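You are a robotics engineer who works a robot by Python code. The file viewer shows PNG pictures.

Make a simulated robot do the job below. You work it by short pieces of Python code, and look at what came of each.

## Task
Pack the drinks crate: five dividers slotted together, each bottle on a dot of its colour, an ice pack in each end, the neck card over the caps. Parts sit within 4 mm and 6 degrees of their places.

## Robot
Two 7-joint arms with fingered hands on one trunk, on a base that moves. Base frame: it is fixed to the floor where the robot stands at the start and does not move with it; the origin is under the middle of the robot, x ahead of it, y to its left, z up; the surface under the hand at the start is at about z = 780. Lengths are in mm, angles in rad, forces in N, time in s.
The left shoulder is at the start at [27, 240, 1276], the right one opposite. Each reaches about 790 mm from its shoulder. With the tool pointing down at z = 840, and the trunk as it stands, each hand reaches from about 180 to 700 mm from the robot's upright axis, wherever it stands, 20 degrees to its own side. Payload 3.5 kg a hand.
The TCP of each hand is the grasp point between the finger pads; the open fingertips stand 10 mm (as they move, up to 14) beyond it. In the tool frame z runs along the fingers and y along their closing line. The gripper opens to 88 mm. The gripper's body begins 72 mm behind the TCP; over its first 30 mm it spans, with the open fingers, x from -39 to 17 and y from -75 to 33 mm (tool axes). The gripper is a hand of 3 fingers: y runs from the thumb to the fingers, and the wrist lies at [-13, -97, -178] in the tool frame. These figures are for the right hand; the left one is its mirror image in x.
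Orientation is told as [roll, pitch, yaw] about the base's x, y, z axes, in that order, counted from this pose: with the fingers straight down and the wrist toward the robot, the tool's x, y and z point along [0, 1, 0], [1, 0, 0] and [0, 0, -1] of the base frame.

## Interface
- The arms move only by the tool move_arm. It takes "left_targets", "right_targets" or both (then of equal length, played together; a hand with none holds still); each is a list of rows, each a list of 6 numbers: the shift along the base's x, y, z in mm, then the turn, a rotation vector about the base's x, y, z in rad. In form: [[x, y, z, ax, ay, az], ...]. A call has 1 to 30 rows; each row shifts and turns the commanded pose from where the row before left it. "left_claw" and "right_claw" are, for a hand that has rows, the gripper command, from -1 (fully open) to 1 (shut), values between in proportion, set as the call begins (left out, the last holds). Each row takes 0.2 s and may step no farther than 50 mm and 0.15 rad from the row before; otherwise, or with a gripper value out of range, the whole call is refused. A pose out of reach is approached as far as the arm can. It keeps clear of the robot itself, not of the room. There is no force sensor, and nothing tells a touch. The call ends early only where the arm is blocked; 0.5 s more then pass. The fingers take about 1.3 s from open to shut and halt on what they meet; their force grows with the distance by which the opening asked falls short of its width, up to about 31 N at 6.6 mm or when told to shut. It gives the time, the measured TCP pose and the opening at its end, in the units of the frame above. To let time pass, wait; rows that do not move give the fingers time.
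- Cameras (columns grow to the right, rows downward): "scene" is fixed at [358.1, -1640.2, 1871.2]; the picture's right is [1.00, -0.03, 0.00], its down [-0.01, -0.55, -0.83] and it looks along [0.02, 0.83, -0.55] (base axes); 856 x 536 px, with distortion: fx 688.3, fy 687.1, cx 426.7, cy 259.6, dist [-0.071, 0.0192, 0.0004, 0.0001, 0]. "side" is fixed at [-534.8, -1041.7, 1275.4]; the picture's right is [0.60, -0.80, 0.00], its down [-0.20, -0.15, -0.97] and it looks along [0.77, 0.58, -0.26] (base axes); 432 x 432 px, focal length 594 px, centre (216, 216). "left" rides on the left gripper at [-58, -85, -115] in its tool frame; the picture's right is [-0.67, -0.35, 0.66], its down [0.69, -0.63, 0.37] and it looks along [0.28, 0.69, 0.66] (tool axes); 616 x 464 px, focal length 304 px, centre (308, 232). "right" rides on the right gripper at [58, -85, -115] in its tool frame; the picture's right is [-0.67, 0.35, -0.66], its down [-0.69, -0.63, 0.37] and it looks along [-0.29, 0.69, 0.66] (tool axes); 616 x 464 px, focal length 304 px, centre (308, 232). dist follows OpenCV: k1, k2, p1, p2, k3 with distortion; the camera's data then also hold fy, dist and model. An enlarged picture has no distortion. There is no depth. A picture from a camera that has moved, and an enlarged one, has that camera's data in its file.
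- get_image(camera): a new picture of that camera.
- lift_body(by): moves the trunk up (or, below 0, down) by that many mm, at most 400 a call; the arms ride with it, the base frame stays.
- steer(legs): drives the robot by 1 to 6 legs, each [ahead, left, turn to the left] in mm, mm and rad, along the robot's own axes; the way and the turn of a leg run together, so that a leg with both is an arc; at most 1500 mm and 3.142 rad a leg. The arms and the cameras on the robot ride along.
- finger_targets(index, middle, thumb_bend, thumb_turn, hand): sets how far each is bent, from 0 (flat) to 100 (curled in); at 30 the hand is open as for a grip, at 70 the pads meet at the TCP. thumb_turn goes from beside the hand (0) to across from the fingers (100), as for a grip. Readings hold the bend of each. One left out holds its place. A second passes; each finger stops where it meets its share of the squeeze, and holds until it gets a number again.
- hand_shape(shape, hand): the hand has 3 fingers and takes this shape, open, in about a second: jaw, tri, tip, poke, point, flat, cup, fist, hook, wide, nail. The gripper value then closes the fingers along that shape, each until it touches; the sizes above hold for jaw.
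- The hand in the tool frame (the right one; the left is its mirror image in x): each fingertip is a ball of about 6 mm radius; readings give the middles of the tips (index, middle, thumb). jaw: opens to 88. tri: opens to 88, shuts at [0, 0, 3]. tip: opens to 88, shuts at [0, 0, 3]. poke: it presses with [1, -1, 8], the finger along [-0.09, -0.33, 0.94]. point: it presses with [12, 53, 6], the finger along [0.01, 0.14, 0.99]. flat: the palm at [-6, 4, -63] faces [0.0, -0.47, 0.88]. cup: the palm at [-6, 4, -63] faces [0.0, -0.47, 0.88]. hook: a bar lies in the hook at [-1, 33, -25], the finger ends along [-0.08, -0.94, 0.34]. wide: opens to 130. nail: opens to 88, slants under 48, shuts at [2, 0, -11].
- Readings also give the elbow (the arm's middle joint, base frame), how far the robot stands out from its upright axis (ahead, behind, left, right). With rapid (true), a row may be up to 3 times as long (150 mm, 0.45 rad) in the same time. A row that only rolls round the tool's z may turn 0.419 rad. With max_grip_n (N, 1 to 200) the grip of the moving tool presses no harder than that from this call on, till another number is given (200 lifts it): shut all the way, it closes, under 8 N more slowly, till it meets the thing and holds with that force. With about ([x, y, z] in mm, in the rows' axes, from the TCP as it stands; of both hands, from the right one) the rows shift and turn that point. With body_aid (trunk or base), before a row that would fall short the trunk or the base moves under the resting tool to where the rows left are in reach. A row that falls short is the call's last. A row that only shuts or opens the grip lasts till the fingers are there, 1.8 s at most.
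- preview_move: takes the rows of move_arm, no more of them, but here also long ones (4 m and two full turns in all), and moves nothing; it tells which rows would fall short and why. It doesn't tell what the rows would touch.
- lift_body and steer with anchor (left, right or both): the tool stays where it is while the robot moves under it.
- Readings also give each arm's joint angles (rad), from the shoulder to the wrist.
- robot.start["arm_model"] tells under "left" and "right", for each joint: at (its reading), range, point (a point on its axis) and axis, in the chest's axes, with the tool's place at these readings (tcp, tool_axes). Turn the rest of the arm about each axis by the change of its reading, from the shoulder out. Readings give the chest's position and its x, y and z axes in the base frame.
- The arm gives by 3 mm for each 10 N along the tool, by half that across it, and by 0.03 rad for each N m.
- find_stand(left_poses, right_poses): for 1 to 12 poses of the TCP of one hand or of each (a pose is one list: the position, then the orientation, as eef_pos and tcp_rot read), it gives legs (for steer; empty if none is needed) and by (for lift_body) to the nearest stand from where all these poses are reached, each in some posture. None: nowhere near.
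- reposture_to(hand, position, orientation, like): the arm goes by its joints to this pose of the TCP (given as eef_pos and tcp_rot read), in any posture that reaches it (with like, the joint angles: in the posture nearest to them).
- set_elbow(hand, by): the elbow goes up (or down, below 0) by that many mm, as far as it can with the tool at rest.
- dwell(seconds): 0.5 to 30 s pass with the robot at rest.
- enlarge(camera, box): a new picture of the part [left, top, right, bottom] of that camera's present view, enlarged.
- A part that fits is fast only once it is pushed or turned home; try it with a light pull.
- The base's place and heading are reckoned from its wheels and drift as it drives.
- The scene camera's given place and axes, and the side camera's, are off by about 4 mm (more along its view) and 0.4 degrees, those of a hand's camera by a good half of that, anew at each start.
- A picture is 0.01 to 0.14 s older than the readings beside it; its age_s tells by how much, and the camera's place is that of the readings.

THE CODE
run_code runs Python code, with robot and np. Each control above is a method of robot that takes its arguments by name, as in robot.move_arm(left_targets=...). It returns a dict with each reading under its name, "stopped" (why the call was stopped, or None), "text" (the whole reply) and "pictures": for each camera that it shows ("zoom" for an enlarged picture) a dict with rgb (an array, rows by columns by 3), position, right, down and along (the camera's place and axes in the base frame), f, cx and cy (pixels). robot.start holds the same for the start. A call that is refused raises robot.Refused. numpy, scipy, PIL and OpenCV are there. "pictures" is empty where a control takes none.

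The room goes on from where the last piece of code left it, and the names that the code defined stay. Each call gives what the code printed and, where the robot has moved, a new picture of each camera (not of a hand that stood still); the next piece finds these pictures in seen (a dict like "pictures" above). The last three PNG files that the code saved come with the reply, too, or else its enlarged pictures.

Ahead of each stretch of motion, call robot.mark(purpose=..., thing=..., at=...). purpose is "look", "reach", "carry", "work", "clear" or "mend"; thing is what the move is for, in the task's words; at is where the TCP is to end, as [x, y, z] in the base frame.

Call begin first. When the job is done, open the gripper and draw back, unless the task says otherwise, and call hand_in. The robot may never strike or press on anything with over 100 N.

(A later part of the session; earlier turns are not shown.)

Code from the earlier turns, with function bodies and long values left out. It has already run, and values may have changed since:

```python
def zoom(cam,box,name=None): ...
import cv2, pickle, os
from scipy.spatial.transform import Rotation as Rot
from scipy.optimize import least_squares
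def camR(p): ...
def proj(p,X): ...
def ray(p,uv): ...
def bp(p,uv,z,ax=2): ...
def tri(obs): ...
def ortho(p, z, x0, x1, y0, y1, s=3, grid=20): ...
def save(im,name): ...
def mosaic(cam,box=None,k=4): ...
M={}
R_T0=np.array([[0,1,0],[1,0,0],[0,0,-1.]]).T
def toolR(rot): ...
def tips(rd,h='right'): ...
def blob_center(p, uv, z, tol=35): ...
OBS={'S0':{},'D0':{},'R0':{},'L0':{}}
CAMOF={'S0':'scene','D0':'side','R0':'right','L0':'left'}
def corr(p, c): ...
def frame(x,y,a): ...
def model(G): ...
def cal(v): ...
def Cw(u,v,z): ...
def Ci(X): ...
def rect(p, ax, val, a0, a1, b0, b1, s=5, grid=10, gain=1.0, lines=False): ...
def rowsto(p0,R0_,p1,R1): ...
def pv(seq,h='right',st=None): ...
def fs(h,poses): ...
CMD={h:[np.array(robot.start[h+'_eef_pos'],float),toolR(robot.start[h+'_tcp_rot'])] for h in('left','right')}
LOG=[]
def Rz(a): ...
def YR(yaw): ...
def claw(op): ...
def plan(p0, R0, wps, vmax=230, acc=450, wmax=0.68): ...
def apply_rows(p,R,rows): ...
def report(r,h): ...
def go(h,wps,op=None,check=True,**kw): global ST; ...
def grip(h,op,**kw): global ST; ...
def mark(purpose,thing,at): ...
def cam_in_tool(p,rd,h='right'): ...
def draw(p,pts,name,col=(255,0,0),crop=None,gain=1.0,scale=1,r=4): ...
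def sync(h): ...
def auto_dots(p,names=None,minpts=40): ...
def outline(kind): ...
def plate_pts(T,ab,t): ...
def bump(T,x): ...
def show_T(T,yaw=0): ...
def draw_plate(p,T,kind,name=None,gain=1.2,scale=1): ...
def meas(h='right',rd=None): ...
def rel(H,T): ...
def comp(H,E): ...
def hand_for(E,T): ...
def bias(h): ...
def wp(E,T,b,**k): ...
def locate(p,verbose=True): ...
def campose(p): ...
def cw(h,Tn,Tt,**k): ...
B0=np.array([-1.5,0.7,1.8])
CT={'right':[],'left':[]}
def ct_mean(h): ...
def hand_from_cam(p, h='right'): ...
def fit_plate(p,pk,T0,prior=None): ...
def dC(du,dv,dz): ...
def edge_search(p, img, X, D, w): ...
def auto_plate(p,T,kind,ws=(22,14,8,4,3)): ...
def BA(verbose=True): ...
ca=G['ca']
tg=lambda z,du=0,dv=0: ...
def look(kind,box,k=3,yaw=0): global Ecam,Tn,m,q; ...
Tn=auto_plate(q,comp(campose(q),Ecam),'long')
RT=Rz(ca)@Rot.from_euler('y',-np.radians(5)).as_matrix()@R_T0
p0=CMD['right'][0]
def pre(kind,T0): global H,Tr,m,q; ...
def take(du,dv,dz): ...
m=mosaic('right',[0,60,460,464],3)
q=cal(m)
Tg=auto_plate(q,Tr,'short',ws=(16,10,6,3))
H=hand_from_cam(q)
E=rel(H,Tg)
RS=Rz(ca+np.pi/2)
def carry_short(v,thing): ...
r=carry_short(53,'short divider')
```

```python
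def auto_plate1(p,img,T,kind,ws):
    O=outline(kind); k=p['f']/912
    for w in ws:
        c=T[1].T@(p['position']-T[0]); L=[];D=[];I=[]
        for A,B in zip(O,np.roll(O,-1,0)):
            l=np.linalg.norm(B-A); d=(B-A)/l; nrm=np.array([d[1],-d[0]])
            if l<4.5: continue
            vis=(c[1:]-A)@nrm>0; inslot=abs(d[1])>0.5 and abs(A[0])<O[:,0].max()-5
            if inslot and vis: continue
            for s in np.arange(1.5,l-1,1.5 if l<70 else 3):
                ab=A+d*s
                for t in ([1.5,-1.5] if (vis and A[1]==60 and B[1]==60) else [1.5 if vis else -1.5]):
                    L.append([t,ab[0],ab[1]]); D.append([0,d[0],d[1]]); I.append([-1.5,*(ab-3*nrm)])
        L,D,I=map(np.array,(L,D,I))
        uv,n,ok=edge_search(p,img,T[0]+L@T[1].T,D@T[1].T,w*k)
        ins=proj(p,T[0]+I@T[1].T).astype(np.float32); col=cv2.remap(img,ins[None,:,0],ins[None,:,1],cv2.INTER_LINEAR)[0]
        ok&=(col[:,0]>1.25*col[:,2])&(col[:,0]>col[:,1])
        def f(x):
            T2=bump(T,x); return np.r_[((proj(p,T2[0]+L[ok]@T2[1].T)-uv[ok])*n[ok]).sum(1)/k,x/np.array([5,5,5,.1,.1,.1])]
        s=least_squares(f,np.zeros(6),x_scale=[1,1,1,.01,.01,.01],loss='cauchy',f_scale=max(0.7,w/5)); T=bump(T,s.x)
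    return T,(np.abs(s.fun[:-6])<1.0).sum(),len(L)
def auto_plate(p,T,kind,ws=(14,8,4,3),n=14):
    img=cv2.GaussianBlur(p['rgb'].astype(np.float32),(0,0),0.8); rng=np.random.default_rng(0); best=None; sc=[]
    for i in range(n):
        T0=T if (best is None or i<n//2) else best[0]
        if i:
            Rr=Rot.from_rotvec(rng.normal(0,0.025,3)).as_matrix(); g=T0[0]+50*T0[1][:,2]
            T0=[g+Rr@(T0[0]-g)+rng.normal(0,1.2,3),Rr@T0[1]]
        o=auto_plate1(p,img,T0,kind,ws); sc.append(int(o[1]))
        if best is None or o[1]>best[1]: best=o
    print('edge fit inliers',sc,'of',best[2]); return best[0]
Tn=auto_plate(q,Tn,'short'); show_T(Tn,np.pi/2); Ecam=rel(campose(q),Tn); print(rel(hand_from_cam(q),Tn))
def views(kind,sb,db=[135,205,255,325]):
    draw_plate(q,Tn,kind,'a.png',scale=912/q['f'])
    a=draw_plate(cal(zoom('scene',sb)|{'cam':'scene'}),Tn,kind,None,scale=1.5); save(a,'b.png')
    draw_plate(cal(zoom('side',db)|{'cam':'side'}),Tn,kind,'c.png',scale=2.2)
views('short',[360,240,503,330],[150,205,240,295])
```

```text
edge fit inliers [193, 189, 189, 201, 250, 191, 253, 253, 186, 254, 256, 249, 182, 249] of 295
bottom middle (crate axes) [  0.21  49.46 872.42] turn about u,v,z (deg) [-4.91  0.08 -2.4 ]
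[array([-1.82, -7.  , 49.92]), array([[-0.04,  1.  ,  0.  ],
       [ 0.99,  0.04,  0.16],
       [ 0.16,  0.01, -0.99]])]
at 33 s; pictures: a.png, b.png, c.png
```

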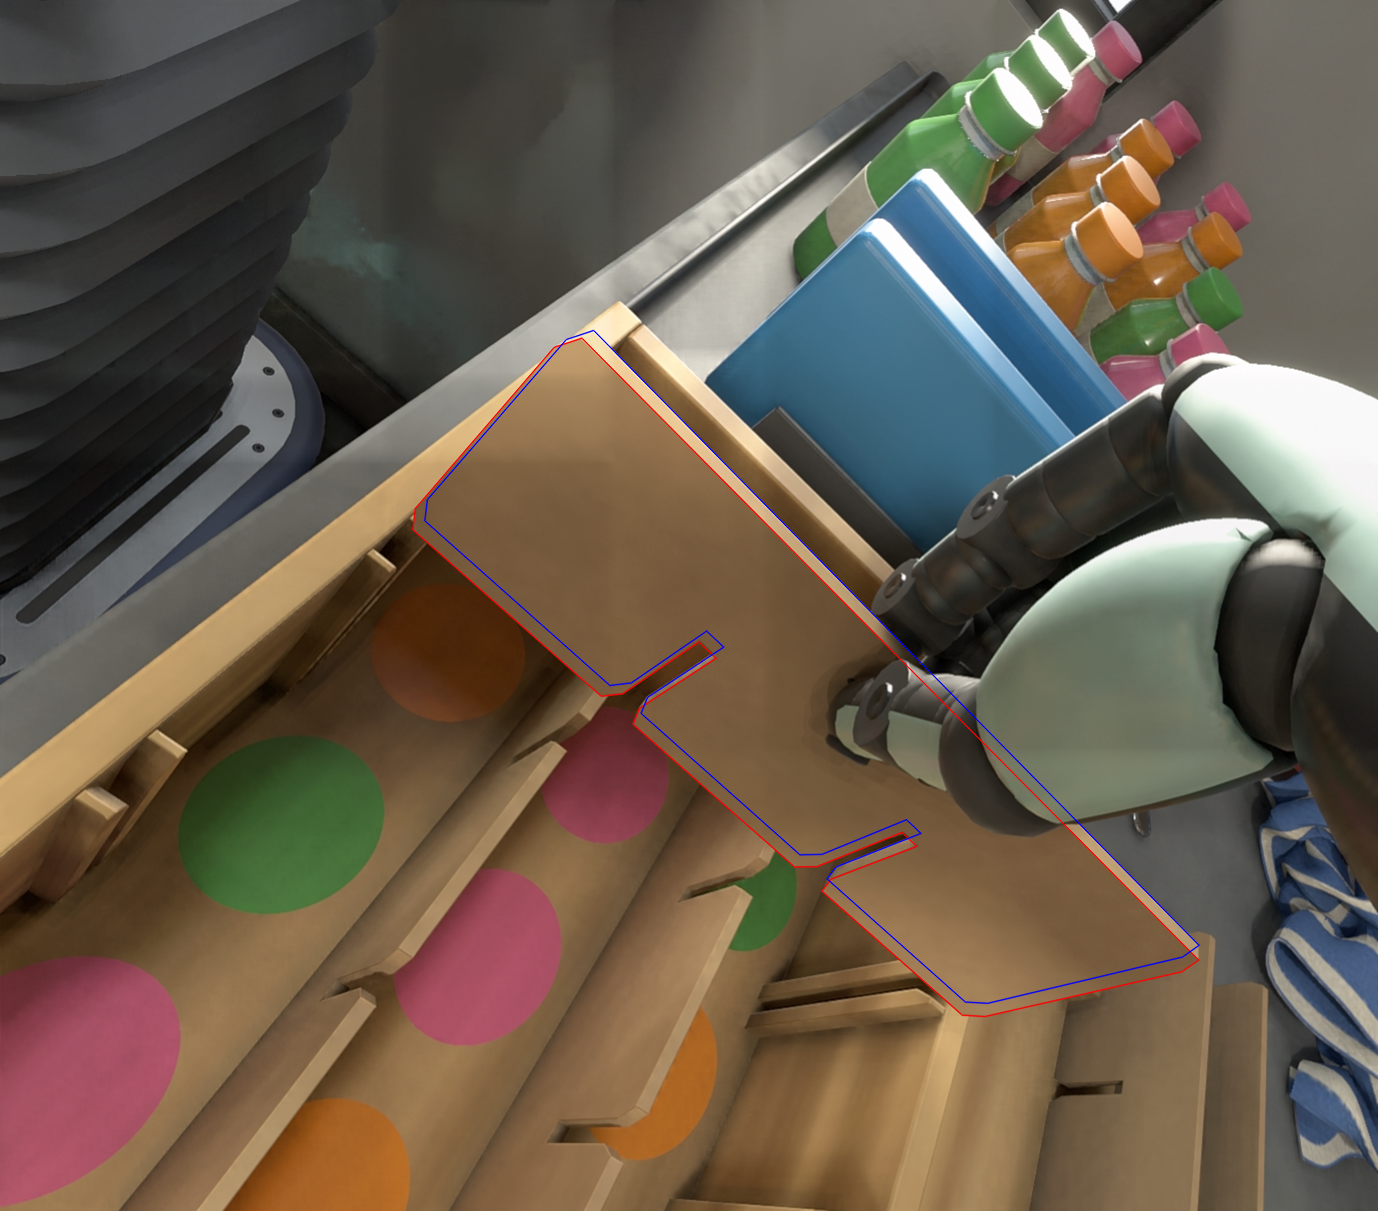

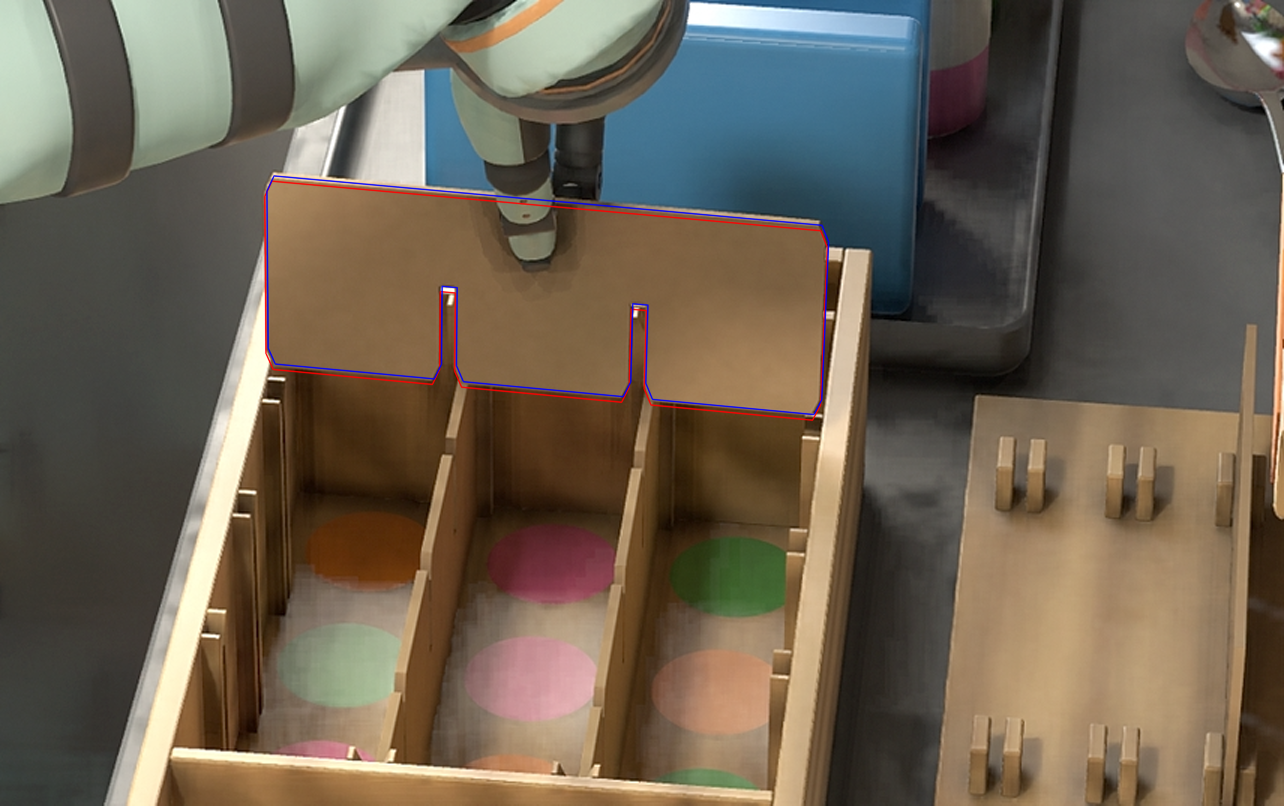

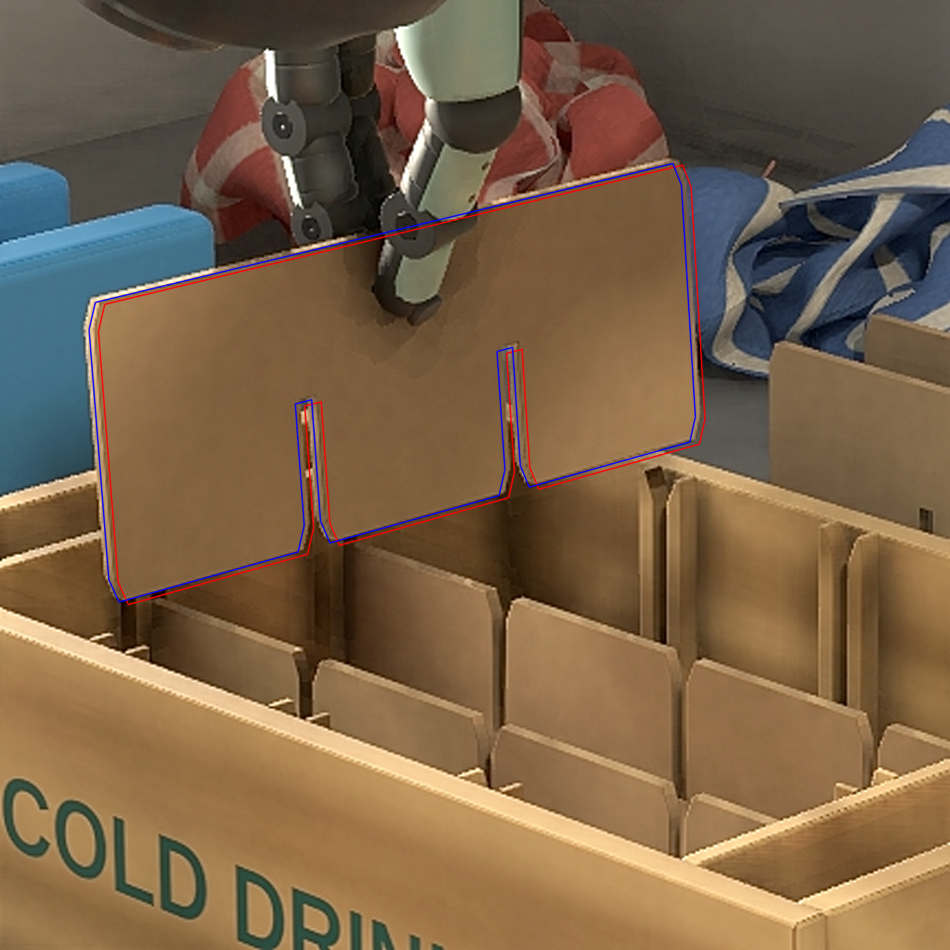

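```python
M['R6']=m; CAMOF['R6']='right'; OBS['R6']=auto_dots(q); OBS['R6']['cFL']=(621,302); CT['right'].append(rel(meas(),campose(m)))
CC,EE,G,P=BA(); ca=G['ca']; RS=Rz(ca+np.pi/2)
q=locate(m); Tn=comp(campose(q),Ecam); show_T(Tn,np.pi/2)
ts=lambda v,z,du=0,dv=0:[Cw(du,v+dv,z),RS]
r=go('right',[cw('right',Tn,ts(53,865.5,-0.5,0.3),v=35)],acc=150)
def look(kind,yaw=np.pi/2):
    global q,Tn,Ecam,m
    m=mosaic('right',[0,60,460,464],3); q=locate(m); Tn=auto_plate(q,comp(campose(q),Ecam),kind); Ecam=rel(campose(q),Tn); show_T(Tn,yaw)
look('short'); views('short',[360,240,503,330],[150,205,240,295])
```

```text
S0 0.95; D0 0.88; R0 1.02; L0 0.89; R1 1.1; S1 1.95; D1 1.0; R2 0.21; R3 0.12; R5 0.35; R6 0.29; 
scene [ 2.44  0.24 -3.28] [-0.63  0.4  -0.25]
side [ 1.82  0.78 -0.32] [ 0.1  -0.04 -0.  ]
right [-0.37 -2.28 -1.77] [ 0.09  0.22 -0.26]
left [-0.25  3.67  1.89] [-0.14 -0.07  0.3 ]
{'cx': 387.197, 'cy': -318.703, 'ca': -0.137, 'p': 53.001, 'zf': 789.265, 'zt': 863.671, 'zb': 782.128, 'hw': 85.605, 'hl': 140.774, 'kx': 558.651, 'ky': -505.951, 'ka': -0.139, 'kz': 791.887, 'kw': 75.646, 'kl': 102.553, 'zcap': 908.709, 'zv': 848.338}
dots 5 shift [ 0.39 -0.57  0.23] mrad [ 0.15 -0.17  0.4 ] rms 0.64
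bottom middle (crate axes) [  0.21  49.46 872.58] turn about u,v,z (deg) [-4.9   0.07 -2.39]
right t 34.6 stopped None pos [ 391.8 -266.3  914.3] crate [ -2.6   52.54 914.3 ] err [-2.2   0.11  2.98] rot err mrad [3.23 2.2  2.06] open 0.0
dots 4 shift [-0.32 -0.66  0.83] mrad [-2.88  0.82  1.69] rms 0.45
edge fit inliers [261, 261, 259, 209, 209, 257, 260, 209, 174, 258, 119, 260, 190, 261] of 295
bottom middle (crate axes) [  0.46  53.17 864.08] turn about u,v,z (deg) [-0.17 -0.02  0.2 ]
at 35 s; pictures: scene, right, side, a.png, b.png, c.png
```

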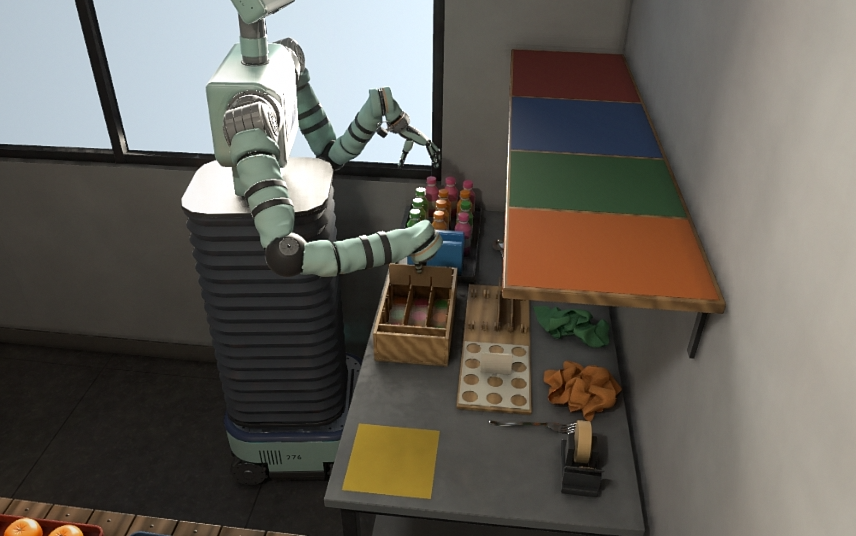

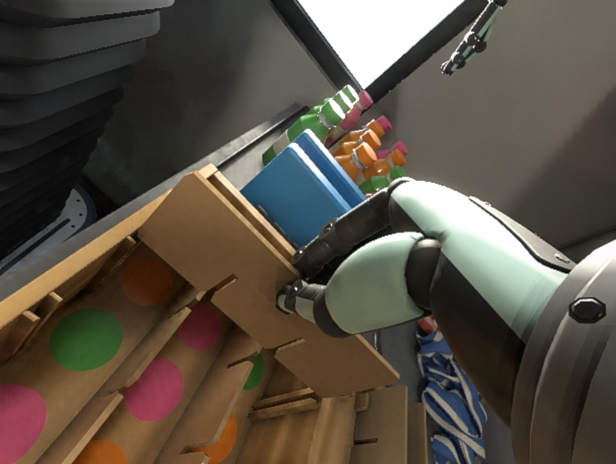

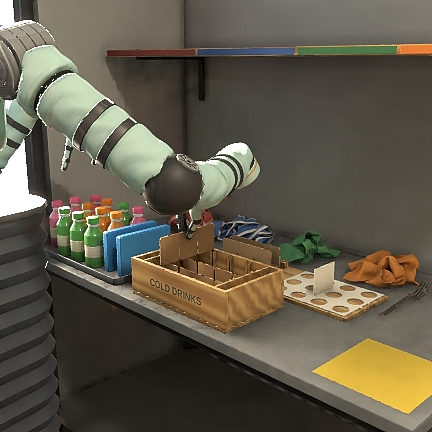

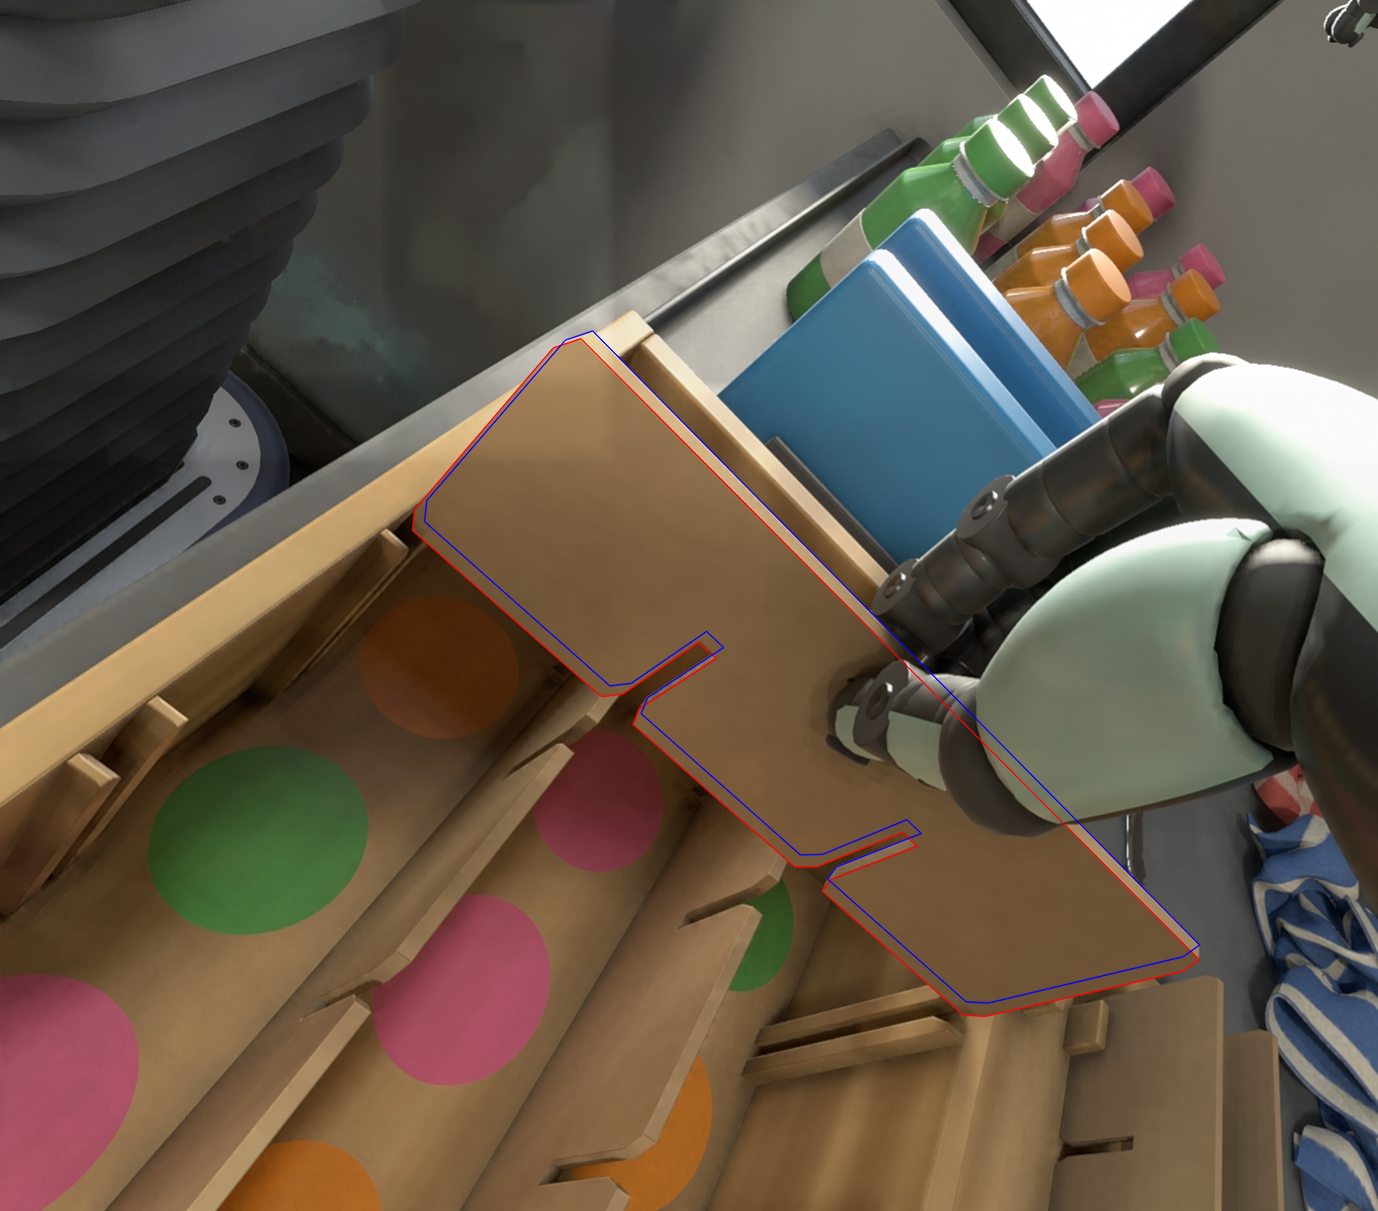

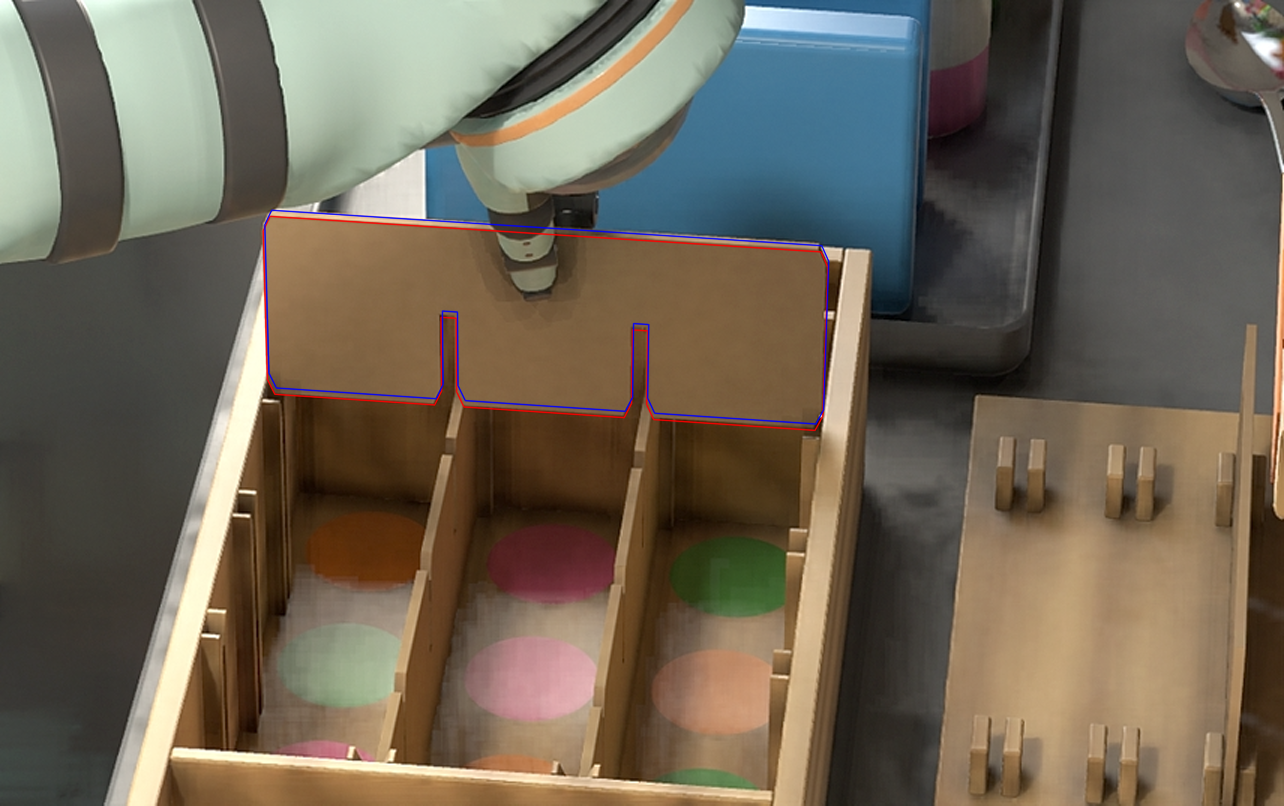

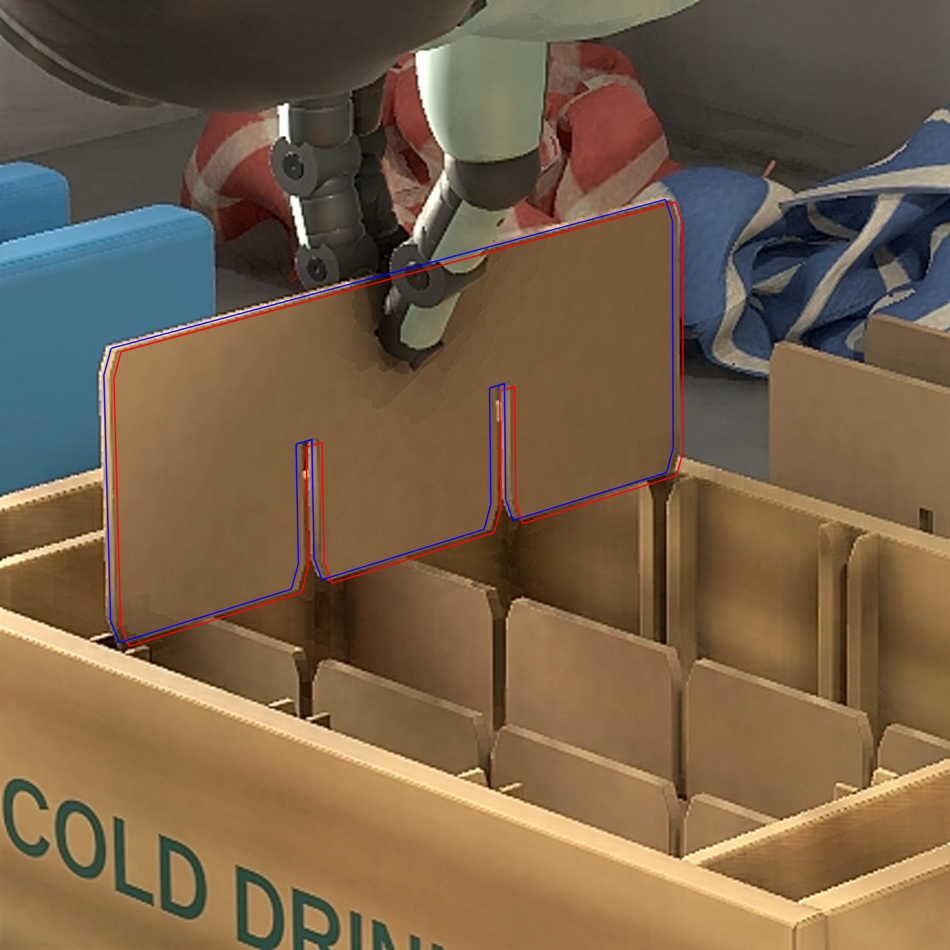

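```python
def insert_short(v):
    global m,q
    r=go('right',[cw('right',Tn,ts(v,min(863.5,Ci(Tn[0])[2]-0.5),-0.2,0.1),v=12,r=1),cw('right',Tn,ts(v,840,-0.2,0.1),v=30,r=1),cw('right',Tn,ts(v,797,-0.2,0.1),v=55,r=1),cw('right',Tn,ts(v,789.2,-0.2,0.1),v=25)],acc=200)
    m=mosaic('right',[0,60,460,464],2); q=cal(m); T2=comp(campose(q),Ecam); show_T(T2,np.pi/2)
    draw_plate(q,T2,'short','a.png',scale=1.2,gain=1.4)
    draw_plate(cal(zoom('side',[150,215,240,305])|{'cam':'side'}),ts(v,789.2),'short','c.png',scale=2.2)
insert_short(53)
```

```text
right t 37.2 stopped None pos [ 391.7 -265.3  857. ] crate [ -2.84  53.52 857.  ] err [-1.64  1.22 20.56] rot err mrad [ 7.33 -7.43 -4.85] open 0.0
bottom middle (crate axes) [  0.34  55.48 804.99] turn about u,v,z (deg) [ 0.36 -0.59 -0.33]
at 37 s; pictures: scene, right, left, side, a.png, c.png
```

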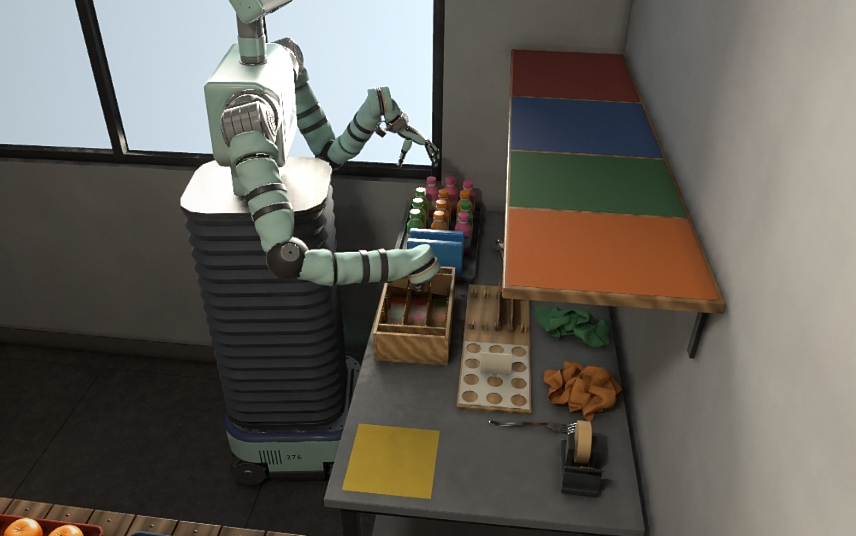

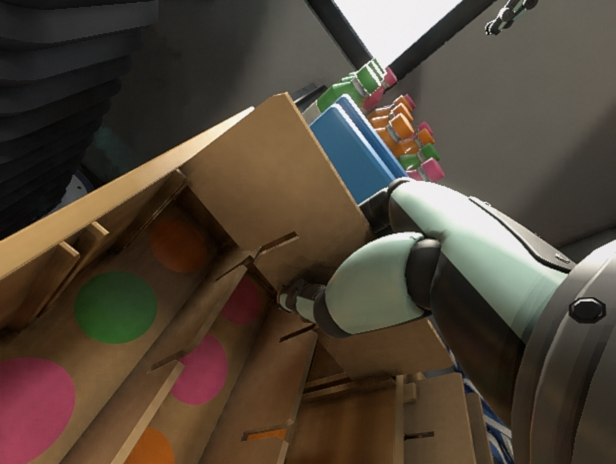

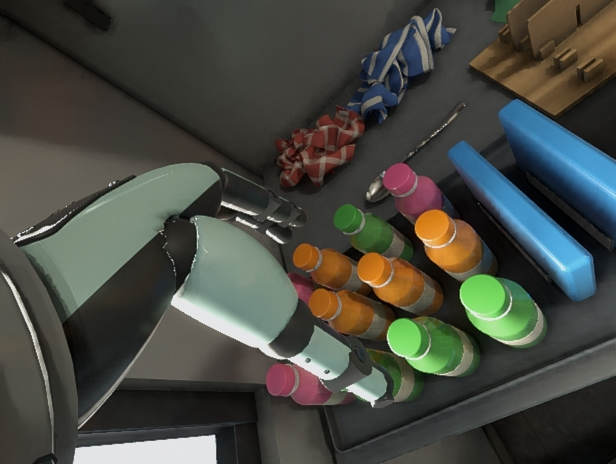

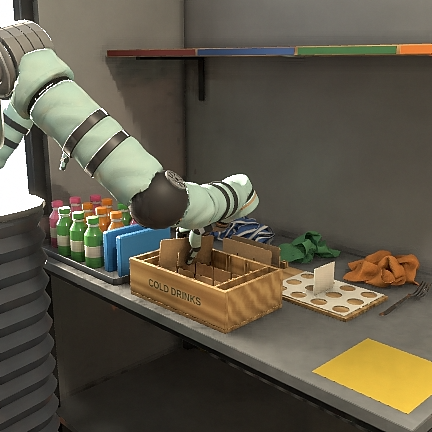

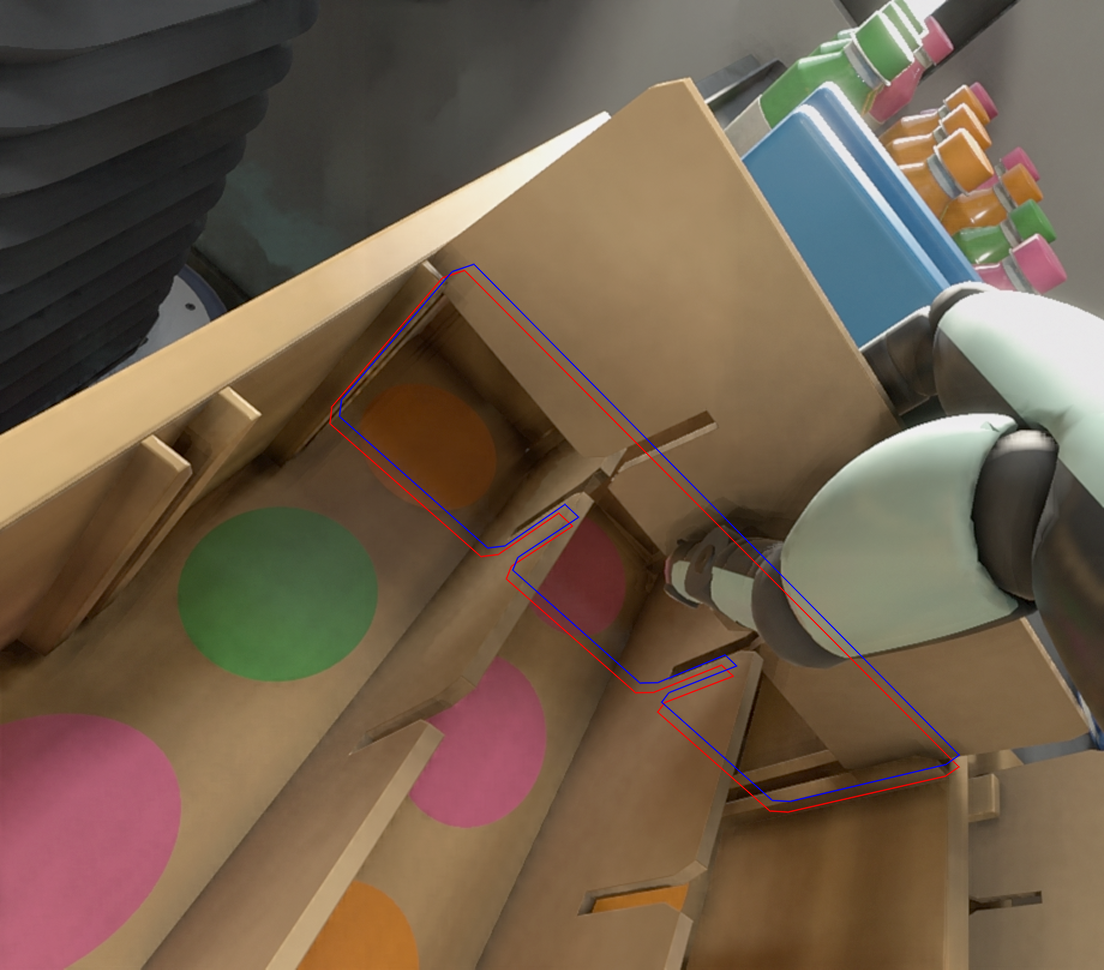

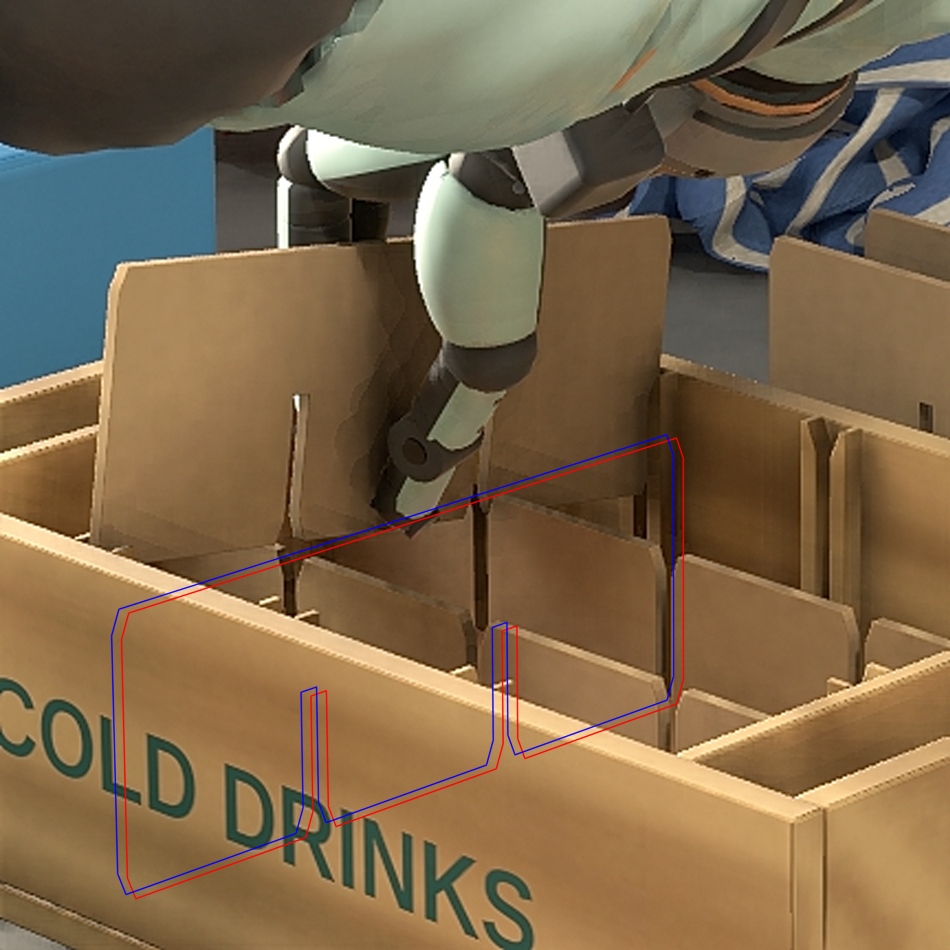

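```python
print(LOG[-1]['text'])
m=mosaic('right',[0,40,460,464],4); save(m['rgb'],'a.png'); M['J1']=m
a=zoom('scene',[360,255,503,345]); save(cv2.resize((255*(a['rgb']/255.)**0.7).astype(np.uint8),None,fx=2,fy=2,interpolation=cv2.INTER_CUBIC),'b.png')
sj=mosaic('scene',[360,255,503,375],6); M['J2']=sj
draw(cal(sj),[P[n] for n in ('cFL','cFR','cBL','cBR','bFR','bBR')],'c.png',scale=2,r=3)
```

```text
time: 37.2
left_eef_pos: [395.9, 71.4, 1031.6]
left_tcp_rot: [0.0, -0.002, 0.0]
left_opening: 87.5
left_shape: jaw
left_bend: [30.0, 30.0, 30.0, 97.0]
left_fingertips: [[-5.0, 49.0, 2.6], [9.0, 50.5, 2.8], [0.3, -50.7, 0.8]]
left_joint angles: [0.377, -0.052, -0.438, 2.18, 0.742, -2.498, 1.403]
left_elbow: [145.2, 203.7, 999.3]
right_eef_pos: [391.7, -265.3, 857.0]
right_tcp_rot: [-0.004, -0.167, 1.469]
right_opening: 0.0
right_shape: jaw
right_bend: [70.0, 70.0, 72.0, 100.0]
right_fingertips: [[4.8, 5.0, 3.0], [-8.9, 6.1, 3.5], [0.7, -3.8, 1.2]]
right_joint angles: [0.269, 0.792, -0.374, 1.459, 2.056, -1.454, -0.995]
right_elbow: [113.8, -444.4, 1066.6]
right joints allow a turn about the tool's z of: [2.618, -3.142]
trunk travel left (down, up): [-350.0, 105.0]
robot x, y, heading: [0.5, -1.1, 0.0]
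stands out: [459.0, 230.0, 303.0, 515.0]
chest position: [-24.2, 1.5, 1275.5]
chest axes: [[0.9996, 0.0, -0.0285], [0.0, 1.0, -0.0007], [0.0285, 0.0007, 0.9996]]
at 37 s; pictures: a.png, b.png, c.png
```

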